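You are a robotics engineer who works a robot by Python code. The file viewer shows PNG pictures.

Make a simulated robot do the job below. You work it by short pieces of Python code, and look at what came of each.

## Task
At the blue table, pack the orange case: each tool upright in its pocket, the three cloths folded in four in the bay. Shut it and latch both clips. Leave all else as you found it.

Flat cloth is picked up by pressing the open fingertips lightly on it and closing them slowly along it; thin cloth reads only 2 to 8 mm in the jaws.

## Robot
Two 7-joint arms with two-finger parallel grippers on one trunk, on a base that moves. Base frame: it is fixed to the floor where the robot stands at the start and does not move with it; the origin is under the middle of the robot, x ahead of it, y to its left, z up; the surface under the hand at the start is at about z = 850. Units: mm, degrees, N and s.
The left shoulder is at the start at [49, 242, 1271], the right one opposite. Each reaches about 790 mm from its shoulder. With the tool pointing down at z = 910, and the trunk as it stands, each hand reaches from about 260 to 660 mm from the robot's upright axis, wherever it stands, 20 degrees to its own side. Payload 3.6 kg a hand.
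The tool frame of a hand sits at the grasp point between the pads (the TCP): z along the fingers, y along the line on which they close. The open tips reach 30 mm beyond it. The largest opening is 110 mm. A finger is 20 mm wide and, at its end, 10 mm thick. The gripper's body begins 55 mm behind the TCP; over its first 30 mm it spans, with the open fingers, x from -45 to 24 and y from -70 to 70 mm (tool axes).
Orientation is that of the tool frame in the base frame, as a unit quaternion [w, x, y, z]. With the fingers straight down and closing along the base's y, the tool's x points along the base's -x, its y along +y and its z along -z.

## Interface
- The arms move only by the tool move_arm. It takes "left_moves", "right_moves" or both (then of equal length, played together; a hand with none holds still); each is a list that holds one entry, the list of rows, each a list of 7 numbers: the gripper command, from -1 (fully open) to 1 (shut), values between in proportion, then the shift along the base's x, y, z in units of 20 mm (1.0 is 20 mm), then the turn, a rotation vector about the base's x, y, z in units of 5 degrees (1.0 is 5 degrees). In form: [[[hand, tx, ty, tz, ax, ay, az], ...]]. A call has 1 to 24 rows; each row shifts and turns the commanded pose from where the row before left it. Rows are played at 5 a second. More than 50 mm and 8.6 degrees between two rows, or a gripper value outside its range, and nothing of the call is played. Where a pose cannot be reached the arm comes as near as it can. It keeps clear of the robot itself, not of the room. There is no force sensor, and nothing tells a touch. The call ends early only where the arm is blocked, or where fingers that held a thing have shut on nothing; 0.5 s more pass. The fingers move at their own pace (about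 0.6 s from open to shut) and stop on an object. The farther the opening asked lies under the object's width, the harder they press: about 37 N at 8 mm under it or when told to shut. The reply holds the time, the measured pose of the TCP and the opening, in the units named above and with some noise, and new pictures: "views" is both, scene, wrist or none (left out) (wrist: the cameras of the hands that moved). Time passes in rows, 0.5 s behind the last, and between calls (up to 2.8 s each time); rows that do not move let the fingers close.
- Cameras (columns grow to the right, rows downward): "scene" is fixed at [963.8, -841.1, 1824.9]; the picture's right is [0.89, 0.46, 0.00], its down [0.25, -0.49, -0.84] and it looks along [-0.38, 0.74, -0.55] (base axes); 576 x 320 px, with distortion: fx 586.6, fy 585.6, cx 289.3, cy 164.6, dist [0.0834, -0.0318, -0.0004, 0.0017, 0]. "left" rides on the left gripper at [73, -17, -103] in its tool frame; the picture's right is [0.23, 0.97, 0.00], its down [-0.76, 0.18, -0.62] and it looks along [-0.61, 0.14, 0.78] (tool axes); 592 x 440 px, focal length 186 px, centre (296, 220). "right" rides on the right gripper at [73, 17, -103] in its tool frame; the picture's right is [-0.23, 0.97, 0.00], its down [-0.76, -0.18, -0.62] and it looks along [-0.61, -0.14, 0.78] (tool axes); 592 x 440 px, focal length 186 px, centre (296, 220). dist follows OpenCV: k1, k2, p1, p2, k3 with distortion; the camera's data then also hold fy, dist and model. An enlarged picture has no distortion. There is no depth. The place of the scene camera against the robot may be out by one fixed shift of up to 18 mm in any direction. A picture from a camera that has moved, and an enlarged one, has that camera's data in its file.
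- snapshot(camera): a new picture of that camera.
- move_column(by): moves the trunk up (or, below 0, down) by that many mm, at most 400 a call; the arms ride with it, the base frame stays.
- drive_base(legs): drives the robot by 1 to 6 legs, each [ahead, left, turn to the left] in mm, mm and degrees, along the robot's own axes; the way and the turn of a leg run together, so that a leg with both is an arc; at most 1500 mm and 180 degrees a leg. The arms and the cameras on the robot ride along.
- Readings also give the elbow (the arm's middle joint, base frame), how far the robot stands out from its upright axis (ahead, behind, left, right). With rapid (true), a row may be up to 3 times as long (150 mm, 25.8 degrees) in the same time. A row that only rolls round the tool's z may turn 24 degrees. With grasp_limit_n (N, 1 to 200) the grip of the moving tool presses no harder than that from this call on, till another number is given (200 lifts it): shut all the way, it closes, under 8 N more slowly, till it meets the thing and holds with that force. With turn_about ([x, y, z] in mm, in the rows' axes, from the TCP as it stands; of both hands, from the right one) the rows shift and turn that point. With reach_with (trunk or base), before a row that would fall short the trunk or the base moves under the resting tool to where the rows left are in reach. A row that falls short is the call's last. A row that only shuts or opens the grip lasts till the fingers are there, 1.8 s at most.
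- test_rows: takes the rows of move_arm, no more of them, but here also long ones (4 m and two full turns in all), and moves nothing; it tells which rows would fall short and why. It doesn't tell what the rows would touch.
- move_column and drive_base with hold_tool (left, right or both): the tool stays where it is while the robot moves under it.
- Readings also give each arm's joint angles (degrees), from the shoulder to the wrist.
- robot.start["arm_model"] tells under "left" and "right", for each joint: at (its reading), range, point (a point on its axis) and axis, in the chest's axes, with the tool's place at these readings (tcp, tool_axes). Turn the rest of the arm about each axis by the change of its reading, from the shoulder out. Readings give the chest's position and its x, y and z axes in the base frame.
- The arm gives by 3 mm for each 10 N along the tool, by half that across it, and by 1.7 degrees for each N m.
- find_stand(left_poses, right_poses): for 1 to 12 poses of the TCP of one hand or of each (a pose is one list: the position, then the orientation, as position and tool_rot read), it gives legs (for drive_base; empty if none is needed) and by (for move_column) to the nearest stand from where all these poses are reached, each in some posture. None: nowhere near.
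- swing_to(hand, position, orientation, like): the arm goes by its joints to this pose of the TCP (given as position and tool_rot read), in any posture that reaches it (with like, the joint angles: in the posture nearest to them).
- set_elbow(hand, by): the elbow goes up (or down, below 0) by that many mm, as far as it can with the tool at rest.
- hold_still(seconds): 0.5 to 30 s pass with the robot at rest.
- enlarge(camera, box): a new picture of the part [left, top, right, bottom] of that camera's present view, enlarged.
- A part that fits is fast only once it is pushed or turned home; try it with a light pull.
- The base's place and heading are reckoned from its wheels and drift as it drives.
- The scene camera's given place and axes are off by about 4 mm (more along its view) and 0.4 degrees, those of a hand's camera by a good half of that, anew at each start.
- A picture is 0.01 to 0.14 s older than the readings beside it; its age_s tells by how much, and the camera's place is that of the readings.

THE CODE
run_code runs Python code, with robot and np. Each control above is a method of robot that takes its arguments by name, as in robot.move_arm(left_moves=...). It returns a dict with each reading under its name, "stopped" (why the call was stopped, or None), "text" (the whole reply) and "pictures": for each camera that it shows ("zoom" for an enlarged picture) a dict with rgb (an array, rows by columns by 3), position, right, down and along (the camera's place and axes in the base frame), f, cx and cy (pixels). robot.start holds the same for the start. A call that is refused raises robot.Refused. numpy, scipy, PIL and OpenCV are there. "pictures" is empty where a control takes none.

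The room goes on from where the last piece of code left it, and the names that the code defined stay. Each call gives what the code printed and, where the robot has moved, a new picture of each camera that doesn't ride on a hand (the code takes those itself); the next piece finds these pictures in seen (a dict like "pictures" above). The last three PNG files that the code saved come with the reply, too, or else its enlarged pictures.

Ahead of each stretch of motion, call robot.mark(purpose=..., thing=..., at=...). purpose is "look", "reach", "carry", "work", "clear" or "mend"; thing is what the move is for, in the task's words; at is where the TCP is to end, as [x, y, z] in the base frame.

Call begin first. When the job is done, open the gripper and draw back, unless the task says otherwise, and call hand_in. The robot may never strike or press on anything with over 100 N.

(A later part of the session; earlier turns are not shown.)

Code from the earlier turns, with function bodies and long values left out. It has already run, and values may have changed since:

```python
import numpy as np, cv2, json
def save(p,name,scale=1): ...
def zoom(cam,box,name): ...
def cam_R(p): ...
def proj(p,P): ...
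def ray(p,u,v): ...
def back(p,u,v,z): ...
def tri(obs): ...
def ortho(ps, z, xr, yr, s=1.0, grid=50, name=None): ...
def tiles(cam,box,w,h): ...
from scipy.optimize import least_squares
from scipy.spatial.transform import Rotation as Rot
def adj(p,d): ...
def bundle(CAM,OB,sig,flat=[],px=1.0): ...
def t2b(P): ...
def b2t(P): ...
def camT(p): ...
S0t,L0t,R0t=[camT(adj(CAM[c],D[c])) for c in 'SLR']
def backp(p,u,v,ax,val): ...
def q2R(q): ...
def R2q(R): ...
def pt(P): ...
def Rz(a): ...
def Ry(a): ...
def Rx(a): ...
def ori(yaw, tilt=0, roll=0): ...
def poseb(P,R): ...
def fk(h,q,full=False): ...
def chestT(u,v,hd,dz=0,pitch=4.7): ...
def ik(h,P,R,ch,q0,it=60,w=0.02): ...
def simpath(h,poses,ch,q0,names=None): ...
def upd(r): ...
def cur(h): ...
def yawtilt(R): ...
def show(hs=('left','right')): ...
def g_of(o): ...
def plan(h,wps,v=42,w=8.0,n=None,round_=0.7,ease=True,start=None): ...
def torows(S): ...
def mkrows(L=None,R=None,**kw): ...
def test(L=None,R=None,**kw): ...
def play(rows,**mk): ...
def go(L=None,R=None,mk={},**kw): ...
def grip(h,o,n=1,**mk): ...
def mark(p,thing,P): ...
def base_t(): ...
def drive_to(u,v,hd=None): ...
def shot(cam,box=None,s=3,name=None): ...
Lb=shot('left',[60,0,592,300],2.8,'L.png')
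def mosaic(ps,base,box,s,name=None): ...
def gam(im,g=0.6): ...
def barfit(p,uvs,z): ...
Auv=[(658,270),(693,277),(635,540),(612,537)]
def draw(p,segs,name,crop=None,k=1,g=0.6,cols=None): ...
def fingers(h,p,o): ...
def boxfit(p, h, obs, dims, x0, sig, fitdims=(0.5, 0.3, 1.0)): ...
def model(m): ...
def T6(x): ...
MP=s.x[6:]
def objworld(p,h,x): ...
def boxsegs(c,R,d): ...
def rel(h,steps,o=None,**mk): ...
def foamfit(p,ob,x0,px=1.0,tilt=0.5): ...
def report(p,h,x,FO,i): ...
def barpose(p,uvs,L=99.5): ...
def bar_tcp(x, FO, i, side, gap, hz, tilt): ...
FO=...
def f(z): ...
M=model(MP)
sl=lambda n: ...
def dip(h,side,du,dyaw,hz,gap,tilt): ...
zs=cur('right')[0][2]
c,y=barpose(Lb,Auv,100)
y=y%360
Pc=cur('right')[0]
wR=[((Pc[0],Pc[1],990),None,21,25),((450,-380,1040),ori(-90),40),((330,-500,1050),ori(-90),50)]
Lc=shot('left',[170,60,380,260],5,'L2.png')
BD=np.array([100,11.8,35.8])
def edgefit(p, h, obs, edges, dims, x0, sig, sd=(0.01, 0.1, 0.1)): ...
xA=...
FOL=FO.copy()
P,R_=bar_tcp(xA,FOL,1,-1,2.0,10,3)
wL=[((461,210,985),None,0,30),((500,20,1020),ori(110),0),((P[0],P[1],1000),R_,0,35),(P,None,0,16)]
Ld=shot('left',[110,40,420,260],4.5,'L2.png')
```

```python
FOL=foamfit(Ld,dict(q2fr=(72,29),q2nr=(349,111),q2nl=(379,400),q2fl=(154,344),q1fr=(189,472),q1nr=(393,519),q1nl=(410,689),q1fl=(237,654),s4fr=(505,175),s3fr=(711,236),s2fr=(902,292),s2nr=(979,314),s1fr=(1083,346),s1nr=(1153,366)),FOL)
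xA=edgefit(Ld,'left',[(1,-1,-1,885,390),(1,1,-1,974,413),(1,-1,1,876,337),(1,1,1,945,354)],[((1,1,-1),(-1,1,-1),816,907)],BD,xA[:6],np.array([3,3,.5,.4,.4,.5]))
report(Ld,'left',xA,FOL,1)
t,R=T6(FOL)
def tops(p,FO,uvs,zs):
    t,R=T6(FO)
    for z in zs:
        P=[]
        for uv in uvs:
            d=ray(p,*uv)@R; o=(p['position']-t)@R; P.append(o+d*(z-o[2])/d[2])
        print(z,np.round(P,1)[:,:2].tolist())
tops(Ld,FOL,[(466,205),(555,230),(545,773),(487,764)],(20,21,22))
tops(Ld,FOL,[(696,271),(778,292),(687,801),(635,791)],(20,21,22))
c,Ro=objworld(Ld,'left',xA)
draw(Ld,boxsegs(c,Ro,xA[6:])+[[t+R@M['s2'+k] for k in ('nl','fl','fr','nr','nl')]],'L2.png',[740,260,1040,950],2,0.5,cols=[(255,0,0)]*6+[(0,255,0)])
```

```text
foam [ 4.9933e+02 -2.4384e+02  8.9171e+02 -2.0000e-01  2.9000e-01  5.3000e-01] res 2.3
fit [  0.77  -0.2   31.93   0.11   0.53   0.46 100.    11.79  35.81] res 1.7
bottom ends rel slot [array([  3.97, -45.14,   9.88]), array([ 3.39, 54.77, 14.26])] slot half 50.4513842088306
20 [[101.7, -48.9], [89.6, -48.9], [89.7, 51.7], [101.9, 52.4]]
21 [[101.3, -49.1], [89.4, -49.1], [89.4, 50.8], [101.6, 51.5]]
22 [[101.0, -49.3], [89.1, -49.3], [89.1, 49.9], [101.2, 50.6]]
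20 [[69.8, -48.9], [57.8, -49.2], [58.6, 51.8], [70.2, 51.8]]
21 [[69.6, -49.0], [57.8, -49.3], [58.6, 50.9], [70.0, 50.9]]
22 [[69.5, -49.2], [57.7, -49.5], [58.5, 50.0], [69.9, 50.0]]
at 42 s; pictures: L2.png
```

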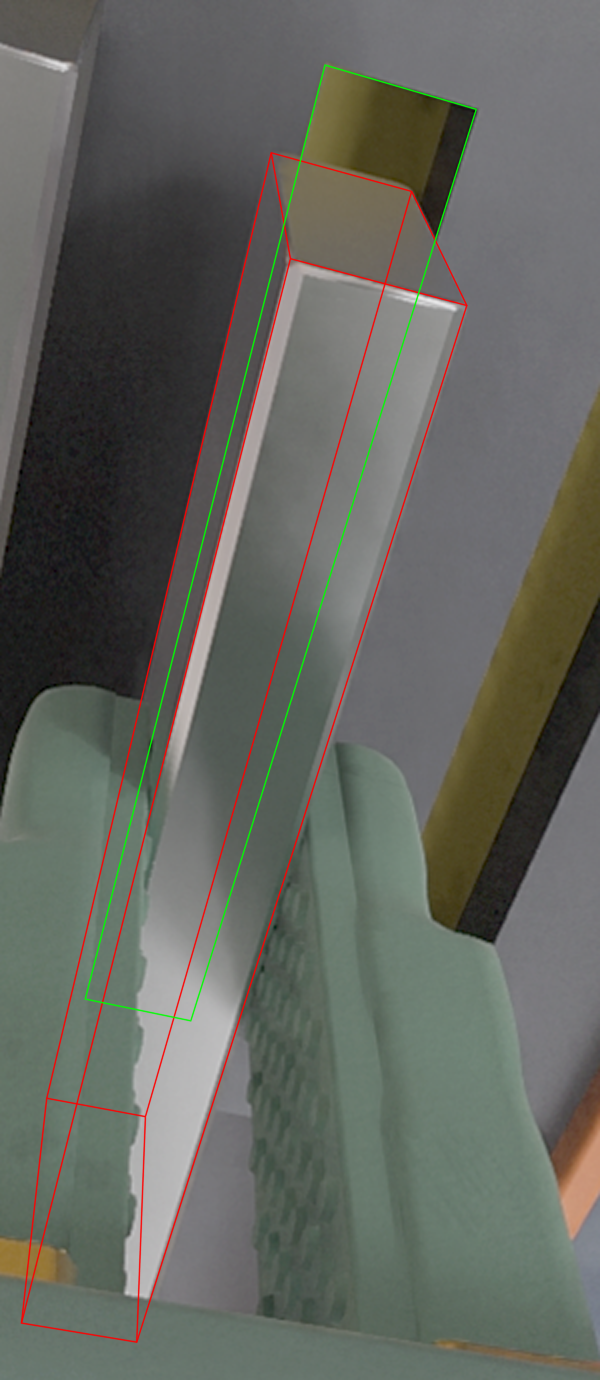

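```python
rel('left',[(-2.2,-2,-3,0,0,-0.2),(-1.5,-1.3,-3.5,0,0,-0.13)])
Le=shot('left',[110,40,420,260],4.5,'L2.png')
```

```text
left [ 530.7 -243.2  947.9] [90.9  2.8 -0.2] open 11.6 q [  88.    6. -105.   77. -120.   90.  -26.] elb [ 497.   22. 1224.]
t 42.8 stopped None chest [ 112. -121. 1270.]
at 43 s; pictures: scene, L2.png
```

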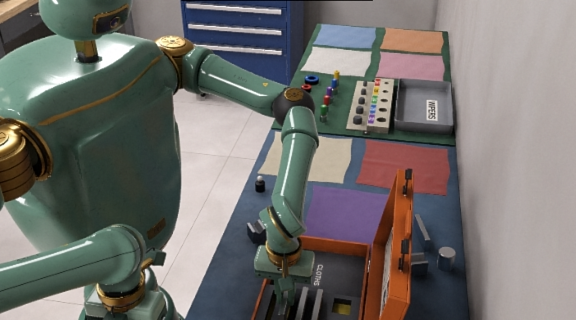

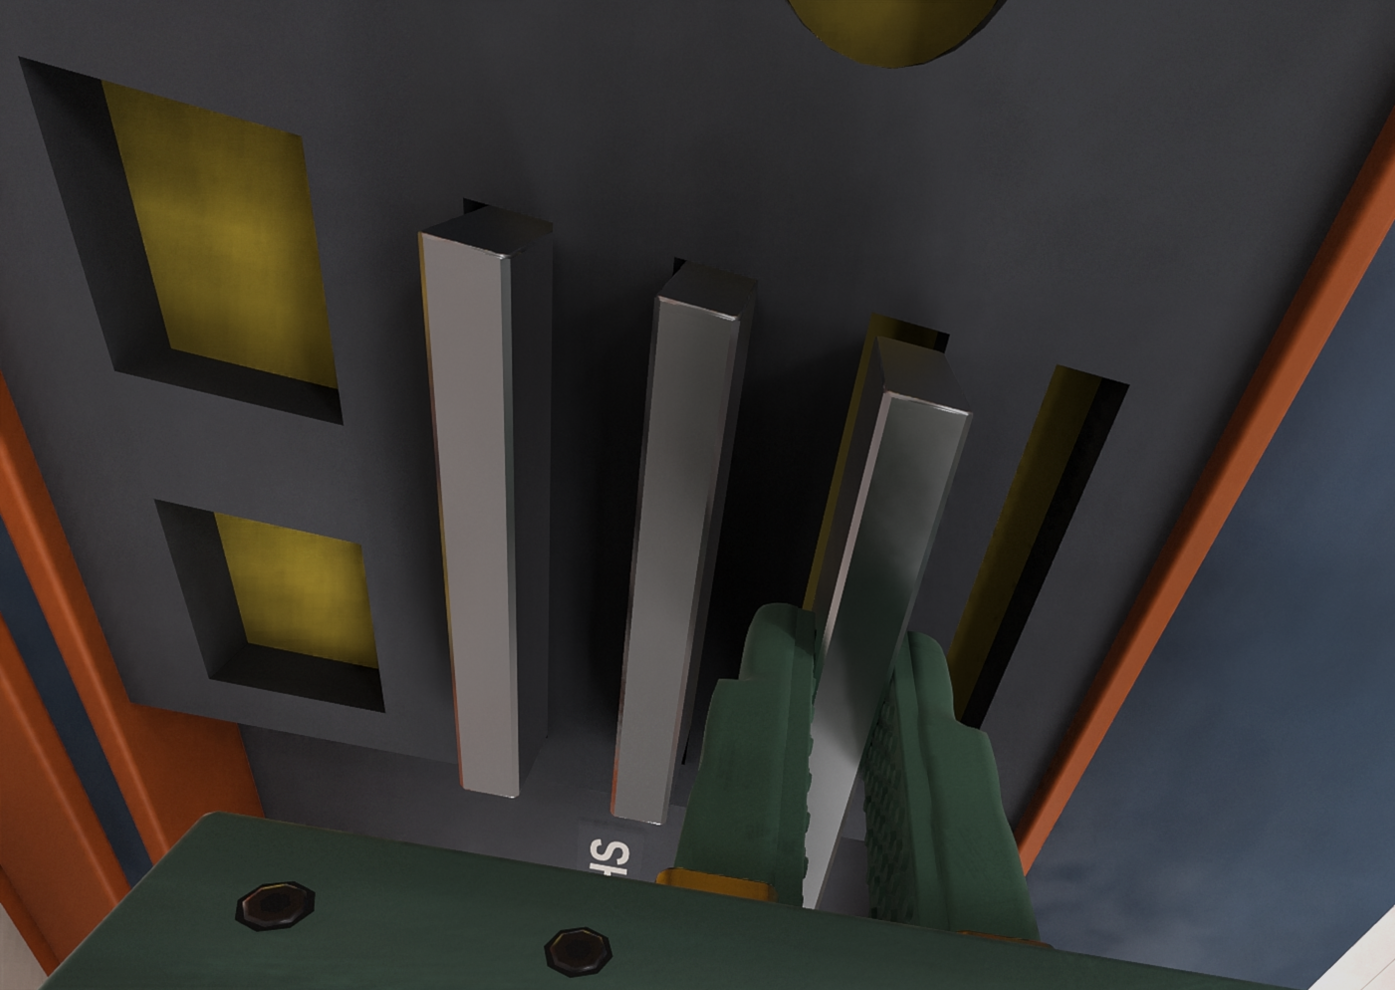

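```python
FOL=foamfit(Le,dict(q2fr=(18,56),q2nr=(302,136),q2nl=(343,424),q2fl=(114,371),q1fr=(154,499),q1nr=(362,545),q1nl=(385,712),q1fl=(209,679),s4fr=(463,198),s3fr=(675,257),s2fr=(871,313),s2nr=(950,334),s1fr=(1056,365),s1nr=(1130,385)),FOL)
xA=edgefit(Le,'left',[(1,-1,-1,885,390),(1,1,-1,974,413),(1,-1,1,876,337),(1,1,1,945,354)],[((1,1,-1),(-1,1,-1),816,907)],BD,xA[:6],np.array([3,3,.5,.4,.4,.5]))
def ends(p,h,x,FO,i):
    t,R=T6(FO); c,Ro=objworld(p,h,x)
    loc=lambda X:(R.T@(X-t)-np.array([32*i,0,0]))
    e=[loc(c+Ro@np.array([a*x[6]/2,0,x[8]/2])) for a in (1,-1)]; print(np.round(e,2)); return e
def dip_auto(p,h,x,FO,i):
    n,f_=ends(p,h,x,FO,i); side=np.sign(n[1])
    du=-(0.6*n[0]+0.4*f_[0]); dyaw=np.degrees((n[0]-f_[0])/100*side); gap=MP[0]/2-abs(n[1]); tilt=np.degrees((f_[2]-n[2])/100)
    print('du %.2f dyaw %.2f gap %.2f tilt %.2f'%(du,dyaw,gap,tilt))
    assert abs(du)<1.2 and 0.8<gap<4 and 1.5<tilt<4.5 and n[2]<6
    return dip(h,side,du,dyaw,n[2],gap,tilt)
dip_auto(Le,'left',xA,FOL,1)
Lf=shot('left',[110,40,420,260],3,'L2.png')
```

```text
foam [ 4.9927e+02 -2.4373e+02  8.9176e+02 -2.4000e-01  2.8000e-01  5.3000e-01] res 2.1
fit [ 7.800e-01 -3.000e-02  3.194e+01  1.800e-01  6.300e-01  4.800e-01
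  1.000e+02  1.179e+01  3.580e+01] res 1.3
[[ -0.49 -48.25   4.34]
 [ -0.31  51.66   8.61]]
du 0.42 dyaw 0.10 gap 2.20 tilt 2.45
left [ 531.1 -243.4  934. ] [90.7  0.2 -0.3] open 11.6 q [  86.    7. -105.   78. -121.   87.  -25.] elb [ 497.   30. 1213.]
t 44.8 stopped None chest [ 113. -121. 1270.]
at 45 s; pictures: scene, L2.png
```

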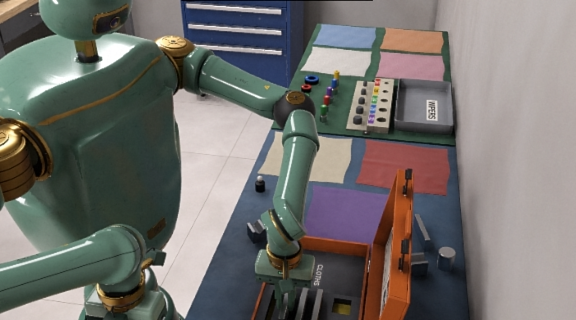

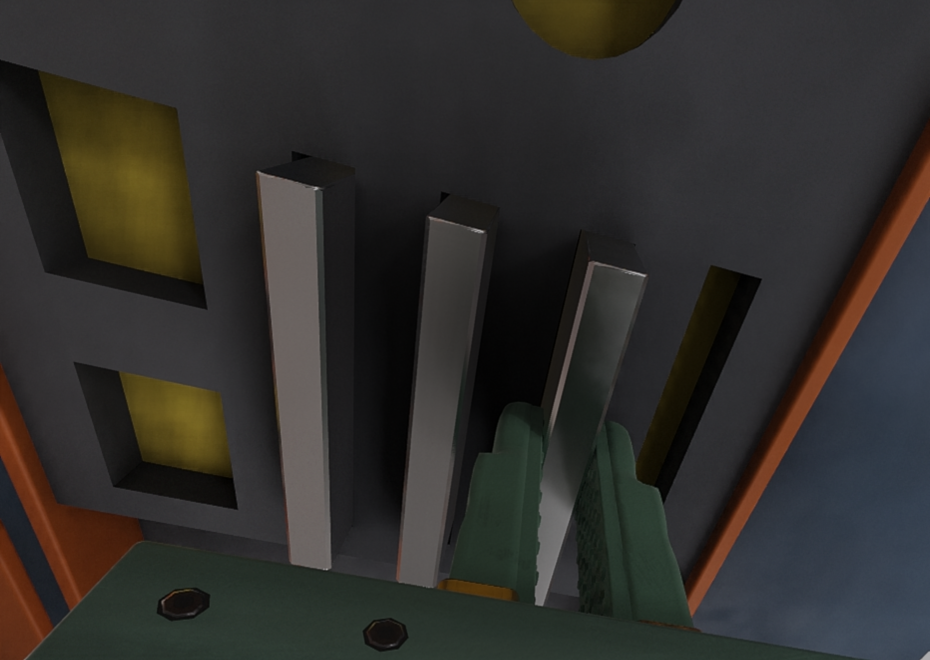

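```python
r=rel('left',[(0,0.1,-3),(0,0,-3),(0,0,-2.5)])
assert cur('left')[0][2]<930
mark('clear','third parallel',(531,-243,985))
rel('left',[(0,0,1,0,0,0,21),(0,0,0.5,0,0,0,21),(0,0,0,0,0,0,21)])
Pc=cur('left')[0]
wL=[((Pc[0],Pc[1],985),None,21,25),((470,-100,1005),ori(110),50),((404,15,975),ori(128.3),60)]
test(L=wL)
mark('reach','V-block (tool)',(404,15,902))
go(L=wL)
Lg=shot('left',[170,40,420,260],5,'L2.png')
```

```text
left [ 531.3 -243.4  927.6] [90.7  0.2 -0.3] open 11.6 q [  85.    7. -105.   78. -122.   86.  -25.] elb [ 496.   30. 1209.]
t 45.8 stopped None chest [ 112. -121. 1270.]
left [ 530.6 -243.3  927.2] [90.9  0.2 -0. ] open 21.6 q [  85.    7. -105.   77. -121.   86.  -25.] elb [ 495.   29. 1208.]
t 46.5 stopped None chest [ 112. -121. 1270.]
12 rows: every row is in reach
left [404.   15.  974.8] [ 1.284e+02  1.000e-01 -2.000e-01] open 60.8 q [  85.   58. -107.  142. -142.   95.   24.] elb [ 446.  293. 1231.]
t 49.5 stopped None chest [ 111. -121. 1273.]
at 50 s; pictures: scene, L2.png
```

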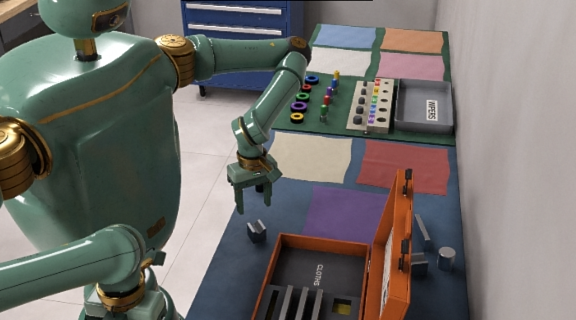

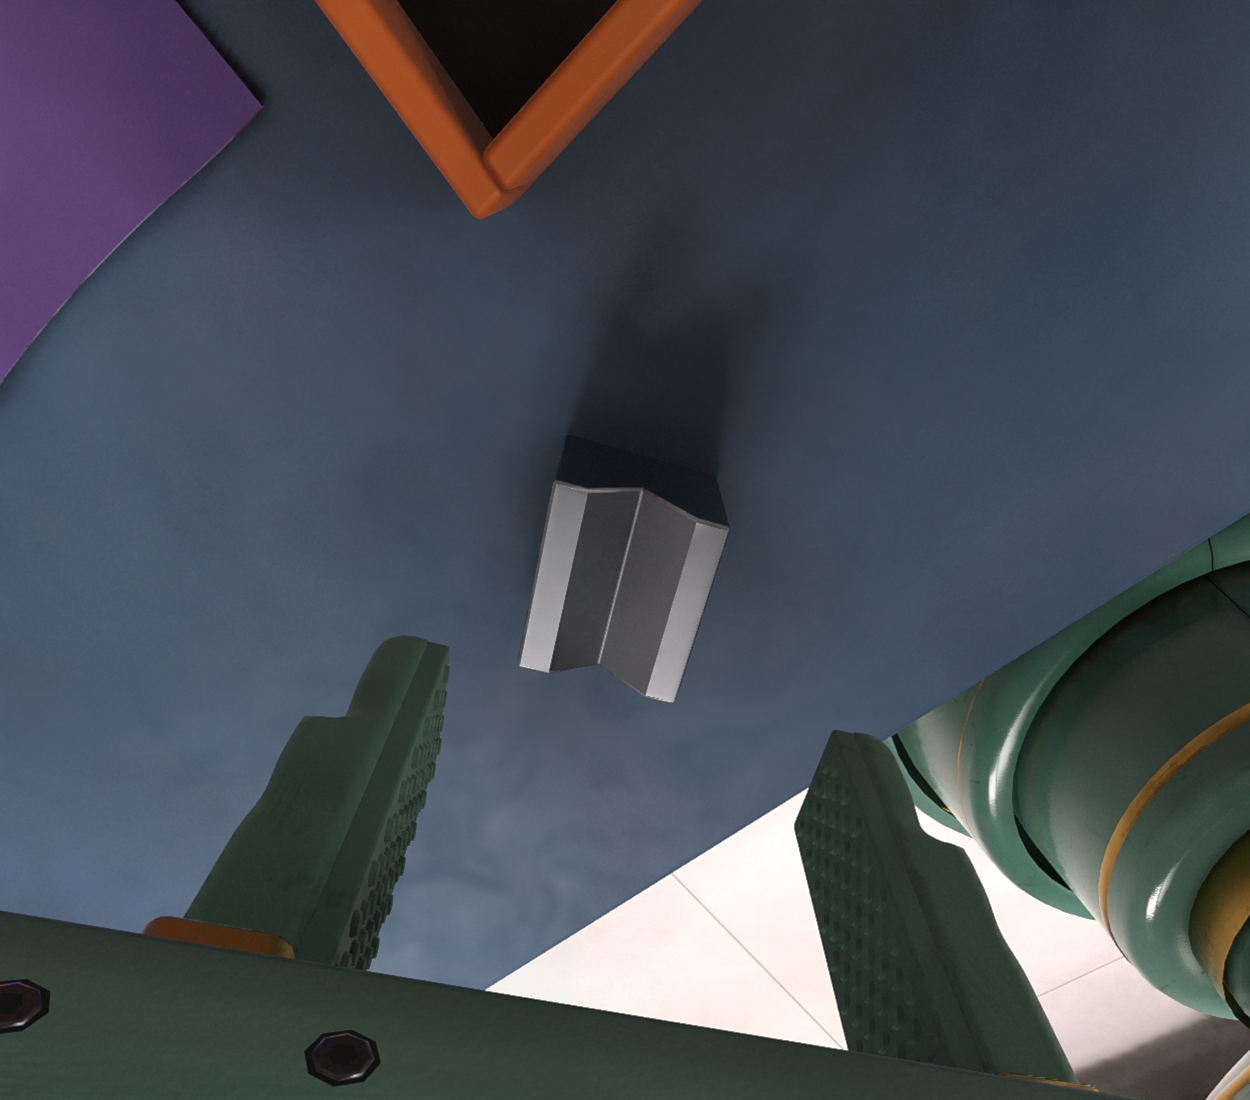

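```python
for z in (885,887,889):
    Pv=np.array([back(Lg,*uv,z) for uv in [(554,481),(729,527),(674,703),(519,666)]]); d=(Pv[0]+Pv[1]-Pv[2]-Pv[3])/2
    print(z,Pv.mean(0).round(1),[np.linalg.norm(Pv[i]-Pv[i-1]).round(1) for i in range(4)],np.degrees(np.arctan2(d[1],d[0]))+180)
Pv=np.array([back(Lg,*uv,887) for uv in [(554,481),(729,527),(674,703),(519,666)]]); d=(Pv[0]+Pv[1]-Pv[2]-Pv[3])/2
P=Pv.mean(0);P[2]=902.5; R_=ori(np.degrees(np.arctan2(d[1],d[0]))+180-0.4)
mark('reach','V-block (tool)',P)
go(L=[((P[0],P[1],940),R_,54,25),(P,None,50,18)])
grip('left',0)
Lh=shot('left',[220,100,380,260],6,'L2.png')
```

```text
885 [407.8  15.7 885. ] [np.float64(39.6), np.float64(35.7), np.float64(39.8), np.float64(35.5)] 127.2075637532792
887 [408.4  15.2 887. ] [np.float64(39.1), np.float64(35.3), np.float64(39.4), np.float64(35.2)] 127.2075637532792
889 [409.   14.7 889. ] [np.float64(38.7), np.float64(35.0), np.float64(39.0), np.float64(34.8)] 127.20756375327926
left [408.8  16.  902.7] [1.268e+02 1.000e-01 1.000e-01] open 50.4 q [  75.   55. -111.  134. -150.   86.   24.] elb [ 443.  285. 1195.]
t 51.1 stopped None chest [ 111. -121. 1273.]
left [408.4  15.9 902.8] [ 1.268e+02 -0.000e+00  1.000e-01] open 35.6 q [  75.   55. -111.  134. -150.   86.   24.] elb [ 444.  285. 1194.]
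t 51.9 stopped None chest [ 111. -121. 1273.]
at 52 s; pictures: scene, L2.png
```

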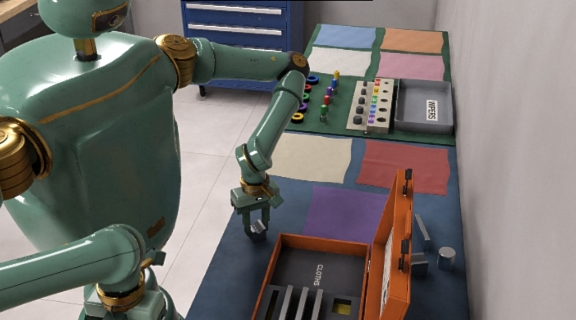

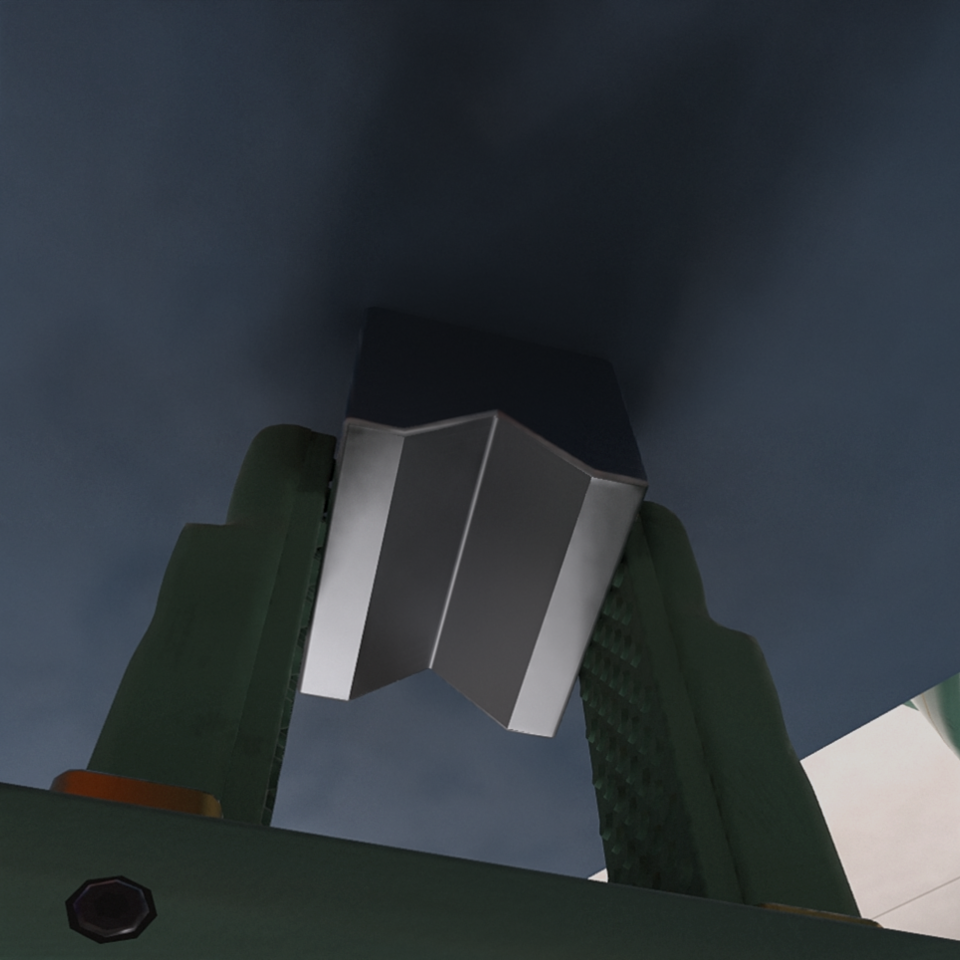

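```python
VD=np.array([39.7,35.8,35.8])
xV=edgefit(Lh,'left',[(1,-1,-1,344,417),(1,1,-1,649,483),(-1,1,-1,554,738),(-1,-1,-1,298,692),(1,-1,1,368,305),(1,1,1,611,358)],[],VD,np.array([0,0,33,0,0.3,0.4]),np.array([3,3,3,.3,.3,.3]),(0.3,0.15,0.5))
def box_tcp(x,FO,cu,cv,half,side,gap,hz,tilt):
    t,R=T6(FO); Ro=R@ori(-90*side,tilt)
    corner=t+R@np.array([cu,cv+side*(half-gap),hz])
    c=corner-Ro@np.array([x[6]/2,0,x[8]/2]); to,Rl=T6(x); Rt=Ro@Rl.T
    return c-Rt@to,Rt
P,R_=box_tcp(xV,FOL,MP[3],MP[6],MP[5]/2,-1,2,5,6); print(P,yawtilt(R_))
wL=[((412,13,975),None,0,30),((520,-90,1005),ori(105),0),((P[0]-3,P[1],995),R_,0,35),(P,None,0,16)]
test(L=wL)
```

```text
fit [ 0.94  0.31 34.96  0.21  0.56 -0.11 39.79 35.66 36.86] res 3.2
[ 643.80747559 -213.95859909  951.17427355] [90.4  6.3  0.5]
16 rows: every row is in reach
at 52 s; pictures: scene
```

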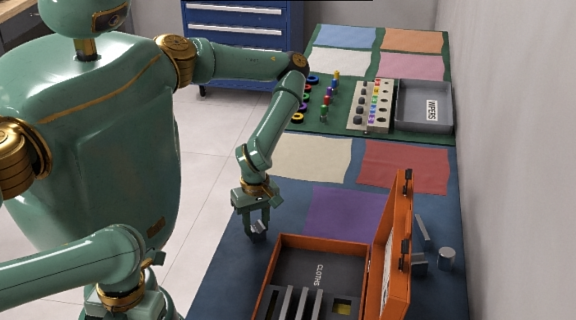

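```python
mark('carry','V-block to its pocket',(P[0],P[1],927))
go(L=wL)
Li=shot('left',[170,30,460,250],5,'L2.png')
```

```text
left [ 644.4 -215.1  950.9] [90.6  6.4  0.6] open 35.6 q [  87.   -1. -108.   43. -113.   94.  -57.] elb [ 484.  -11. 1223.]
t 55.4 stopped None chest [ 112. -121. 1273.]
at 55 s; pictures: scene, L2.png
```

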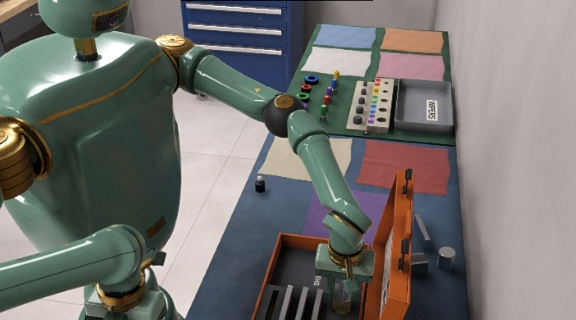

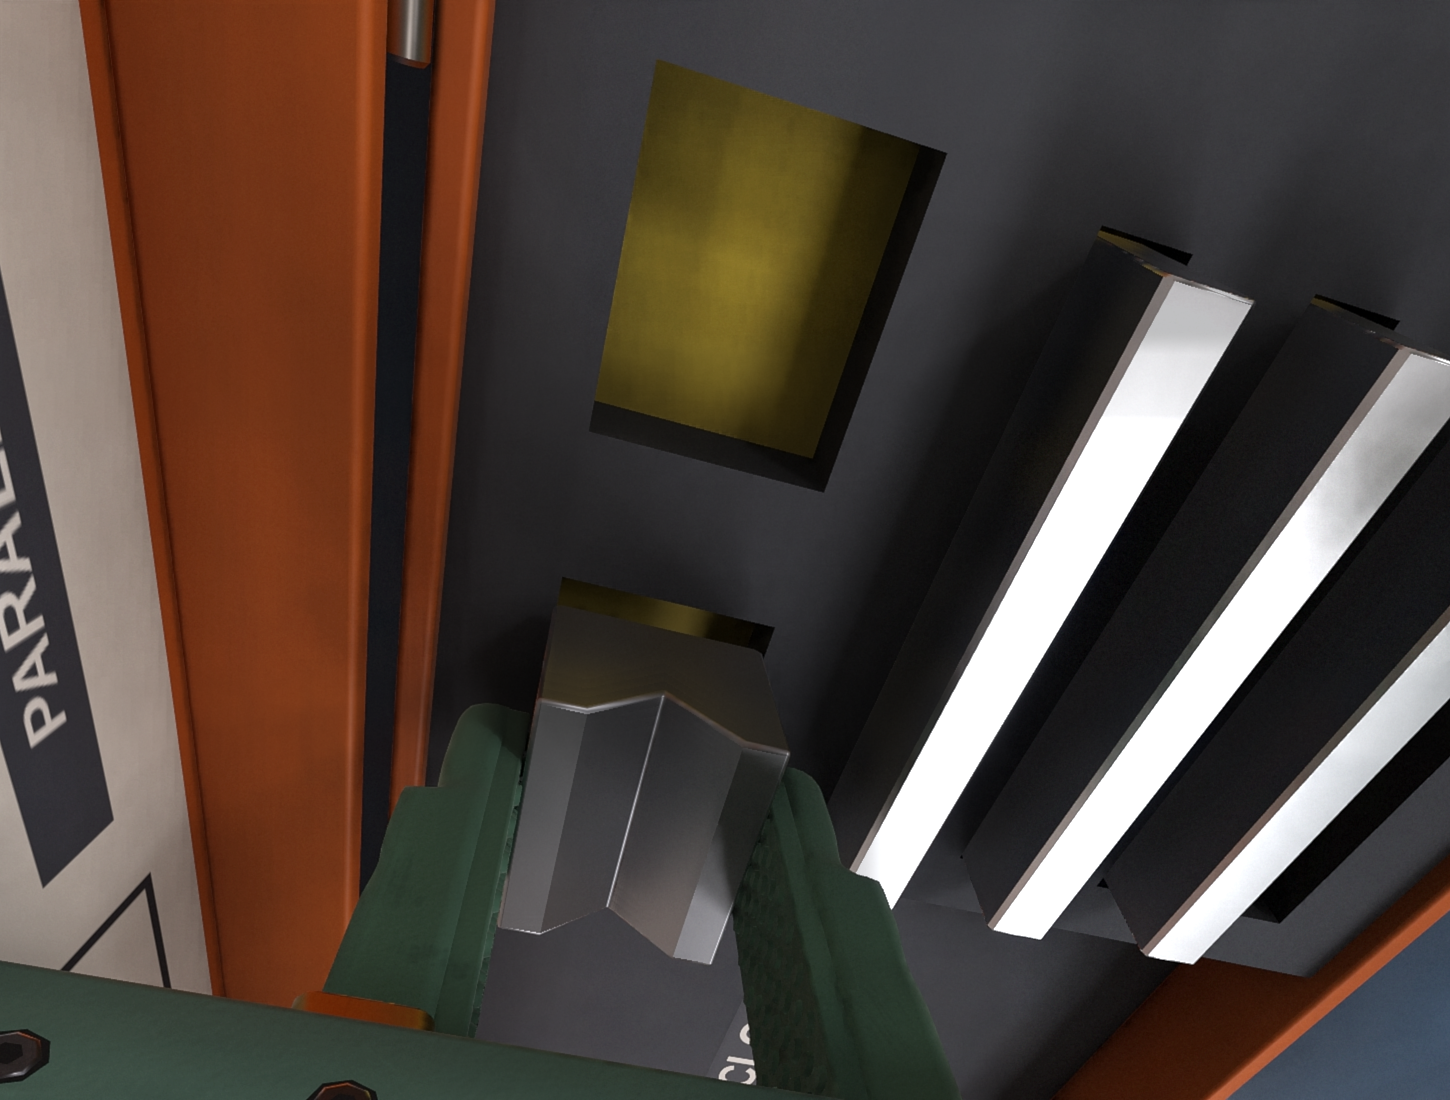

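```python
FOV=foamfit(Li,dict(q2fr=(656,59),q2nr=(947,153),q2nl=(824,492),q2fl=(588,431),q1fr=(562,576),q1nr=(775,627),s4fr=(1101,226),s4nr=(1193,254),s3fr=(1315,294),s3nr=(1400,321),s1nl=(1280,923)),FOL)
xV=edgefit(Li,'left',[(1,-1,-1,536,698),(1,1,-1,791,752),(-1,1,-1,712,965),(-1,-1,-1,498,927),(1,-1,1,556,603),(1,1,1,763,651)],[],VD,np.array([0,0,33.5,0,0.3,0.2]),np.array([3,3,1,.3,.3,.3]),(0.3,0.15,0.5))
def corners(p,h,x,FO,cu,cv):
    t,R=T6(FO); c,Ro=objworld(p,h,x)
    e=np.array([R.T@(c+Ro@(np.array([a,b,1])*x[6:]/2)-t)-np.array([cu,cv,0]) for a,b in ((1,-1),(1,1),(-1,1),(-1,-1))]); print(e.round(2).tolist()); return e
e=corners(Li,'left',xV,FOV,MP[3],MP[6]); print('pocket half',MP[4]/2,MP[5]/2)
t,R=T6(FOV);c,Ro=objworld(Li,'left',xV)
draw(Li,boxsegs(c,Ro,xV[6:])+[[t+R@M['q1'+k] for k in ('nl','fl','fr','nr','nl')]],'L2.png',[470,540,830,990],2.5,0.5,cols=[(255,0,0)]*6+[(0,255,0)])
```

```text
foam [ 4.9864e+02 -2.4529e+02  8.9178e+02 -8.2000e-01  2.7000e-01  6.2000e-01] res 2.3
fit [ 1.230e+00  2.000e-01  3.394e+01  2.000e-02  6.200e-01 -6.000e-02
  3.970e+01  3.572e+01  3.631e+01] res 1.2
[[19.1, -18.76, 6.0], [-16.62, -18.81, 6.2], [-16.66, 20.62, 10.76], [19.07, 20.67, 10.56]]
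pocket half 18.70495262565364 20.5420408879969
at 55 s; pictures: L2.png
```

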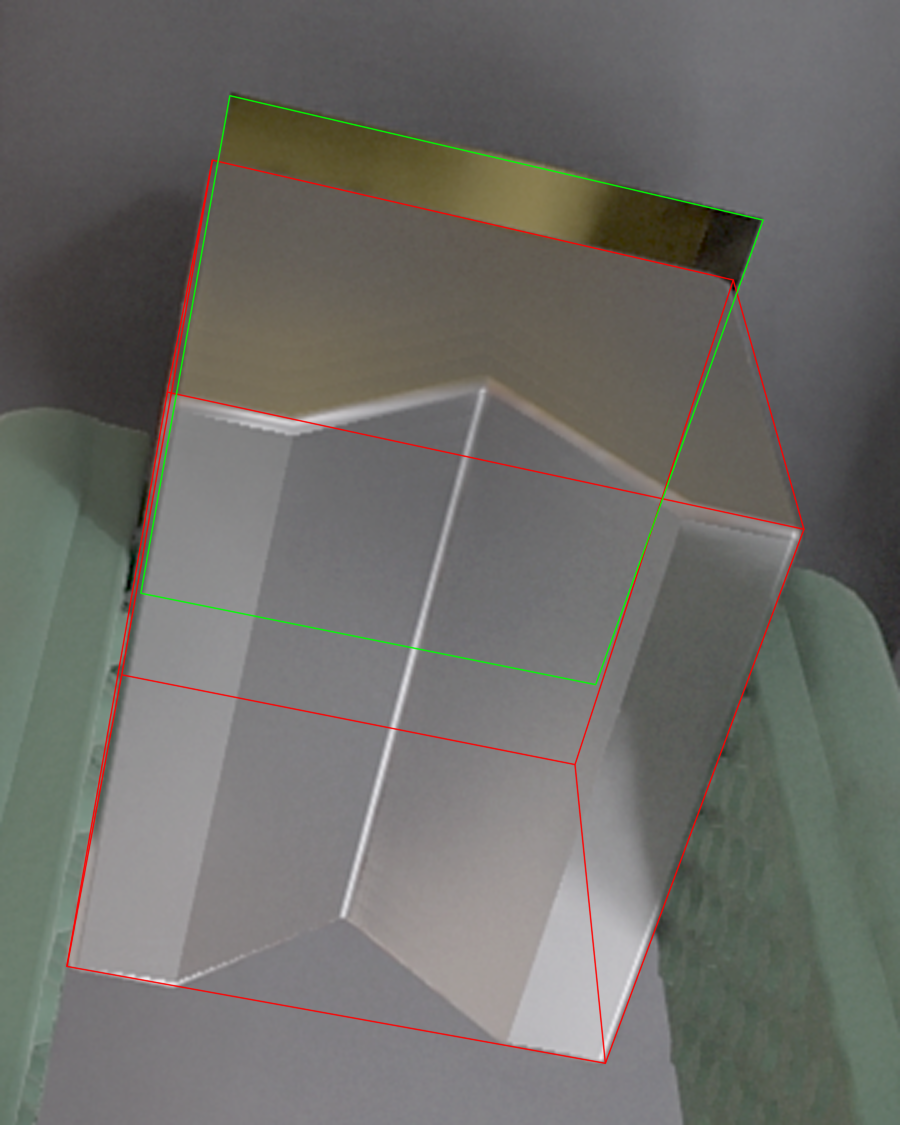

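```python
def dip2(h,side,du,dyaw,hz,gap,tilt,ax,az,depth=2.5,more=3):
    # ax, az: low edge's distance from the TCP along the level hand's x and z
    st=[(du,0,-hz*0.4,0,0,dyaw),(0,0,-hz*0.6),(0,0,-depth),(0,side*gap*0.6,0),(0,side*gap*0.4,0)]
    f=lambda a:np.array([-ax*np.cos(a)+az*np.sin(a),az*np.cos(a)+ax*np.sin(a)])
    A=np.radians(np.linspace(tilt,0,4))
    for k in range(3):
        d=f(A[k+1])-f(A[k]); st.append((0,side*(d[0]-0.1),d[1]-0.4,side*tilt/3,0,0))
    st.append((0,0,-more))
    return rel(h,st)
dip2('left',-1,-1.3,0,6.1,1.9,6.6,21,52)
Lj=shot('left',[170,30,460,250],4,'L2.png')
```

```text
left [ 643.3 -210.3  936.4] [90.4 -0.3  0.6] open 35.6 q [  85.    6. -104.   52. -113.   86.  -52.] elb [ 494.   23. 1213.]
t 57.6 stopped None chest [ 112. -121. 1273.]
at 58 s; pictures: scene, L2.png
```

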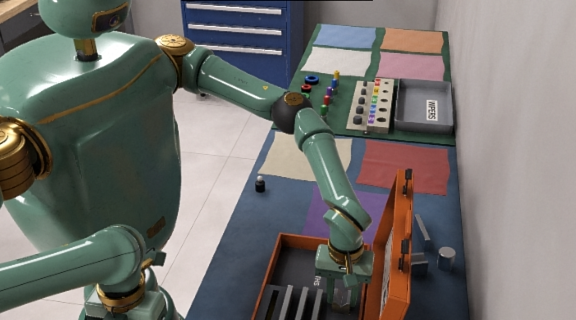

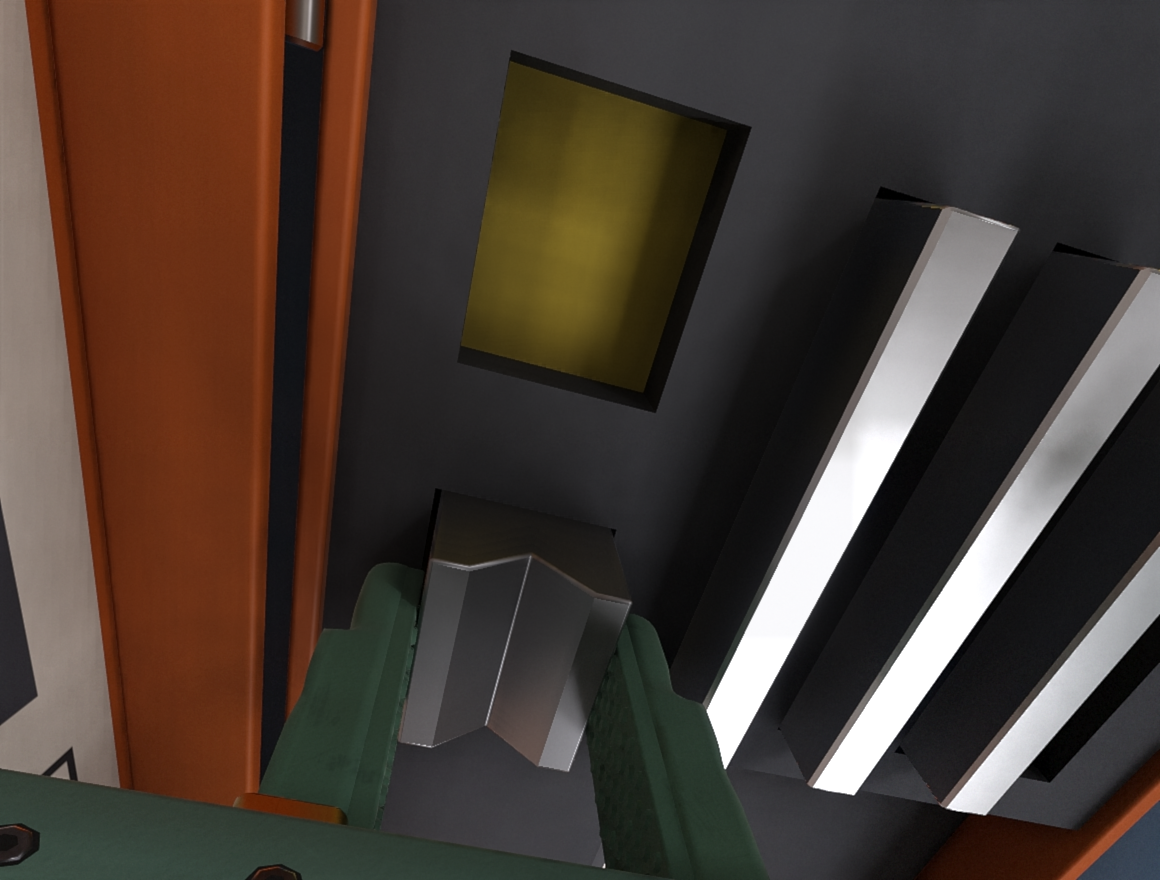

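```python
for nm,uv in (('base top c',(400.5,342)),('base bottom front',(401,389)),('top front',(401,357))):
    print(nm,backp(S0t,*uv,1,214.8 if nm=='base top c' else 201.3).round(1))
r=rel('left',[(0,0.1,-3),(0,0,-3.5),(0,0,-2.5)])
assert cur('left')[0][2]<933
mark('clear','V-block',(643,-210,985))
rel('left',[(0,0,1,0,0,0,44),(0,0,0.5,0,0,0,44),(0,0,0,0,0,0,44)])
Pc=cur('left')[0]
wL=[((Pc[0],Pc[1],985),None,44,25),((520,0,1010),ori(90,-5),50),((420,170,1000),ori(90,-12),52),((370,220,962),ori(90,-12),52,25)]
test(L=wL)
```

```text
base top c [360.5 214.8 876.2]
base bottom front [363.4 201.3 853.9]
top front [364.  201.3 876. ]
left [ 643.5 -210.2  929. ] [90.4 -0.3  0.5] open 35.6 q [  84.    5. -104.   51. -113.   85.  -52.] elb [ 492.   21. 1208.]
t 58.4 stopped None chest [ 112. -121. 1273.]
left [ 642.7 -209.9  928.6] [90.4 -0.3  0.5] open 43.6 q [  84.    5. -104.   51. -113.   85.  -52.] elb [ 492.   21. 1208.]
t 59.1 stopped None chest [ 112. -121. 1273.]
18 rows: every row is in reach
at 59 s; pictures: scene
```

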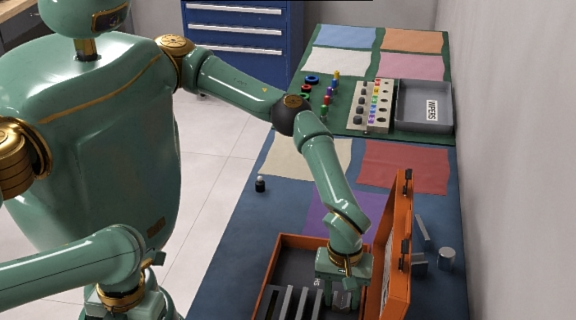

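```python
wL[-1]=((370,218,955),ori(90,-10),52,25)
mark('reach','ball tool',(370,214,894))
go(L=wL)
Lk=shot('left',[170,60,420,260],5,'L2.png')
```

```text
left [370.1 218.8 955.3] [ 89.9 -10.2   0.2] open 52.8 q [  86.  115. -117.  140. -126.   69.  -67.] elb [ 173.  419. 1273.]
t 63.2 stopped None chest [ 112. -120. 1271.]
at 63 s; pictures: scene, L2.png
```

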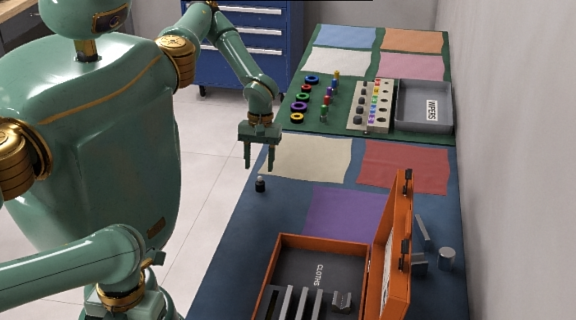

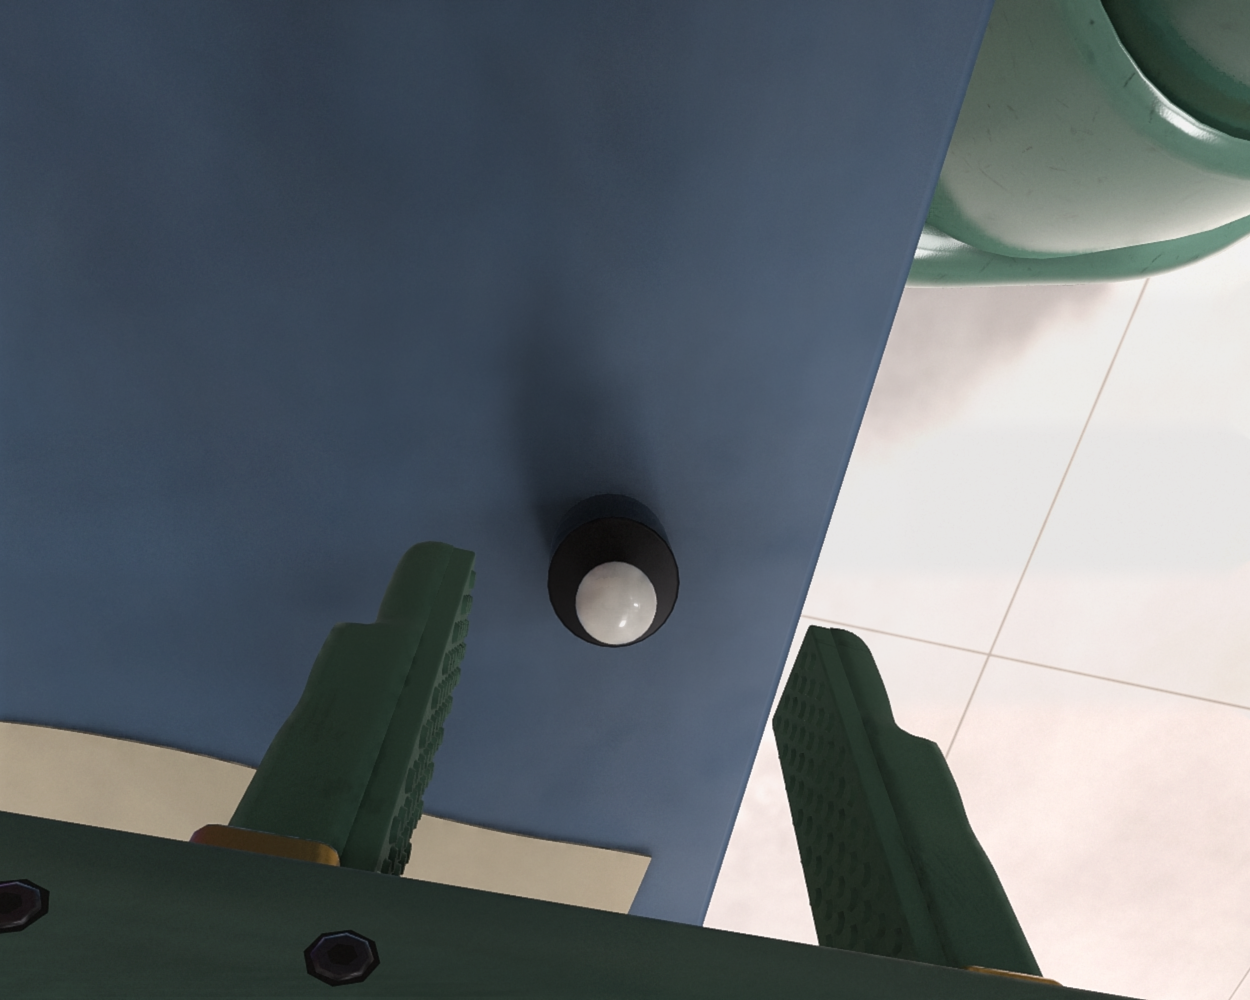

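```python
def circ(P):
    P=np.array(P); A=np.c_[2*P[:,:2],np.ones(len(P))]; s=np.linalg.lstsq(A,(P[:,:2]**2).sum(1),rcond=None)[0]; return s[:2],np.sqrt(s[2]+s[:2]@s[:2])
for z in (872,873.5,875): print(z,circ([back(Lk,*uv,z) for uv in [(548,582),(679,582),(613,517),(613,647)]]))
print(back(Lk,617,603,890), back(Lk,652,857,851.5), back(Lk,611,493,851.5))
c,_=circ([back(Lk,*uv,873.5) for uv in [(548,582),(679,582),(613,517),(613,647)]])
P=np.array([c[0],c[1],893.0]); R_=ori(90)
go(L=[((P[0],P[1],925),R_,46,25),(P,None,42,18)])
grip('left',0)
Ll=shot('left',[220,110,380,270],6,'L2.png')
```

```text
872 (array([370.45838412, 217.1873043 ]), np.float64(14.05177338750629))
873.5 (array([370.58710719, 216.79033309]), np.float64(13.94478018912865))
875 (array([370.71583026, 216.39336189]), np.float64(13.837786990746924))
[370.57236468 215.94175364 890.        ] [342.16064657 294.85981566 851.5       ] [373.71689225 202.39048791 851.5       ]
left [370.5 216.2 893. ] [90.1  0.1 -0.2] open 42.4 q [  76.   99. -123.  136. -148.   65.  -41.] elb [ 260.  413. 1264.]
t 64.8 stopped None chest [ 111. -120. 1272.]
left [370.5 216.7 892.7] [90.1  0.1 -0.1] open 26.8 q [  76.   99. -123.  136. -148.   64.  -41.] elb [ 259.  413. 1264.]
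t 66.1 stopped None chest [ 111. -120. 1272.]
at 66 s; pictures: scene, L2.png
```

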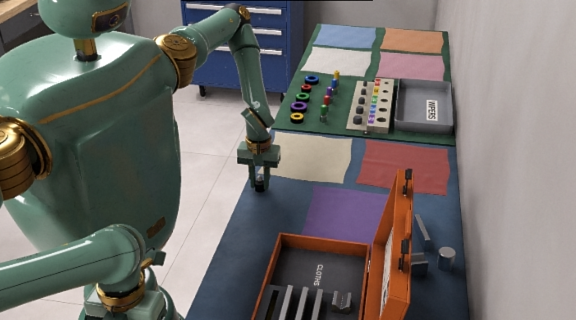

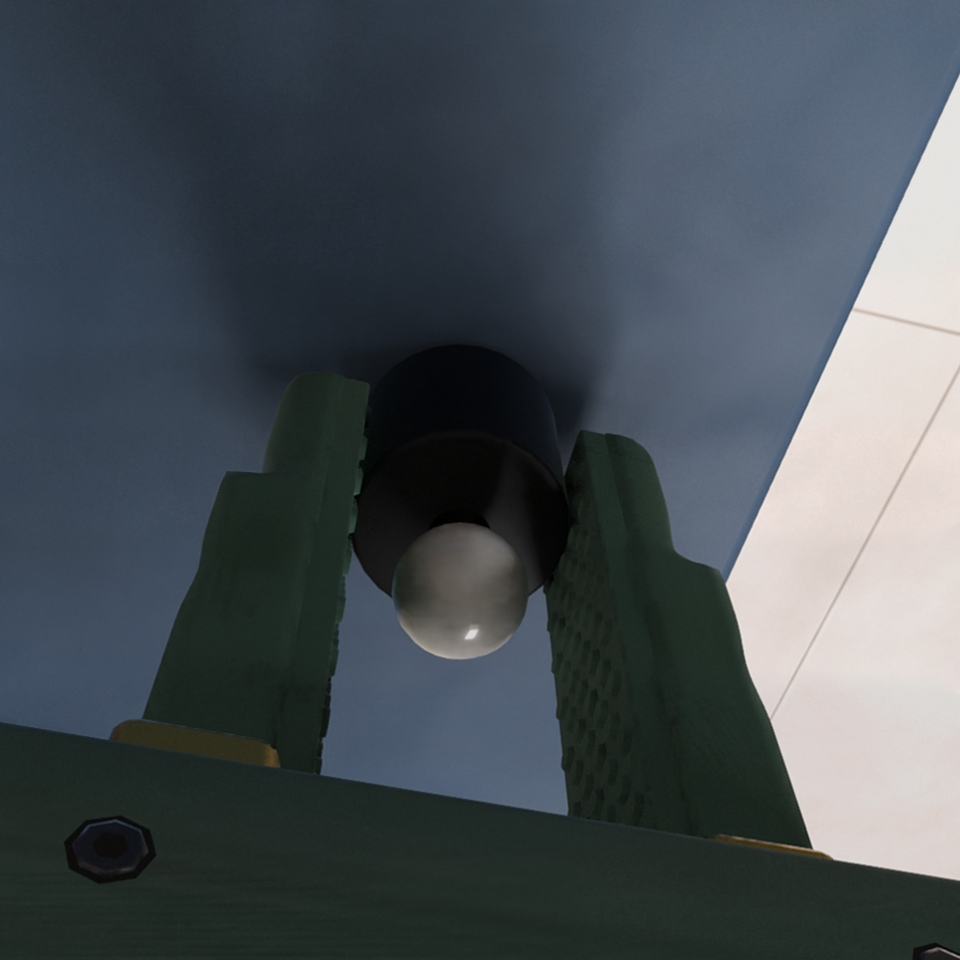

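```python
mark('carry','ball tool to its pocket',(644,-342,922))
go(L=[((385,212,935),None,0,25),((480,140,1000),ori(95),0)])
r=drive_to(140,-135,-30); show()
Lm=shot('left',[60,0,540,280],3,'L2.png')
```

```text
left [480.9 139.5 999.9] [95.1  0.3  0.4] open 26.8 q [  86.   84.  -99.  132. -130.   93.  -47.] elb [ 343.  384. 1257.]
t 68.2 stopped None chest [ 111. -120. 1272.]
None [ 141.5 -134.5  -30.3]
left [585.8  16.6 999.1] [81.3  0.3  0.4] open 26.8 q [  86.   84.  -99.  132. -130.   93.  -46.] elb [ 510.  287. 1257.]
right [ 287.4 -567.6 1049.8] [-103.8    0.2   -0.2] open 50.4 q [  93.   73.  -94.  131. -127.  104.  -80.] elb [  20. -677. 1265.]
t 69.8 stopped None chest [ 166. -147. 1273.]
at 70 s; pictures: scene, L2.png
```

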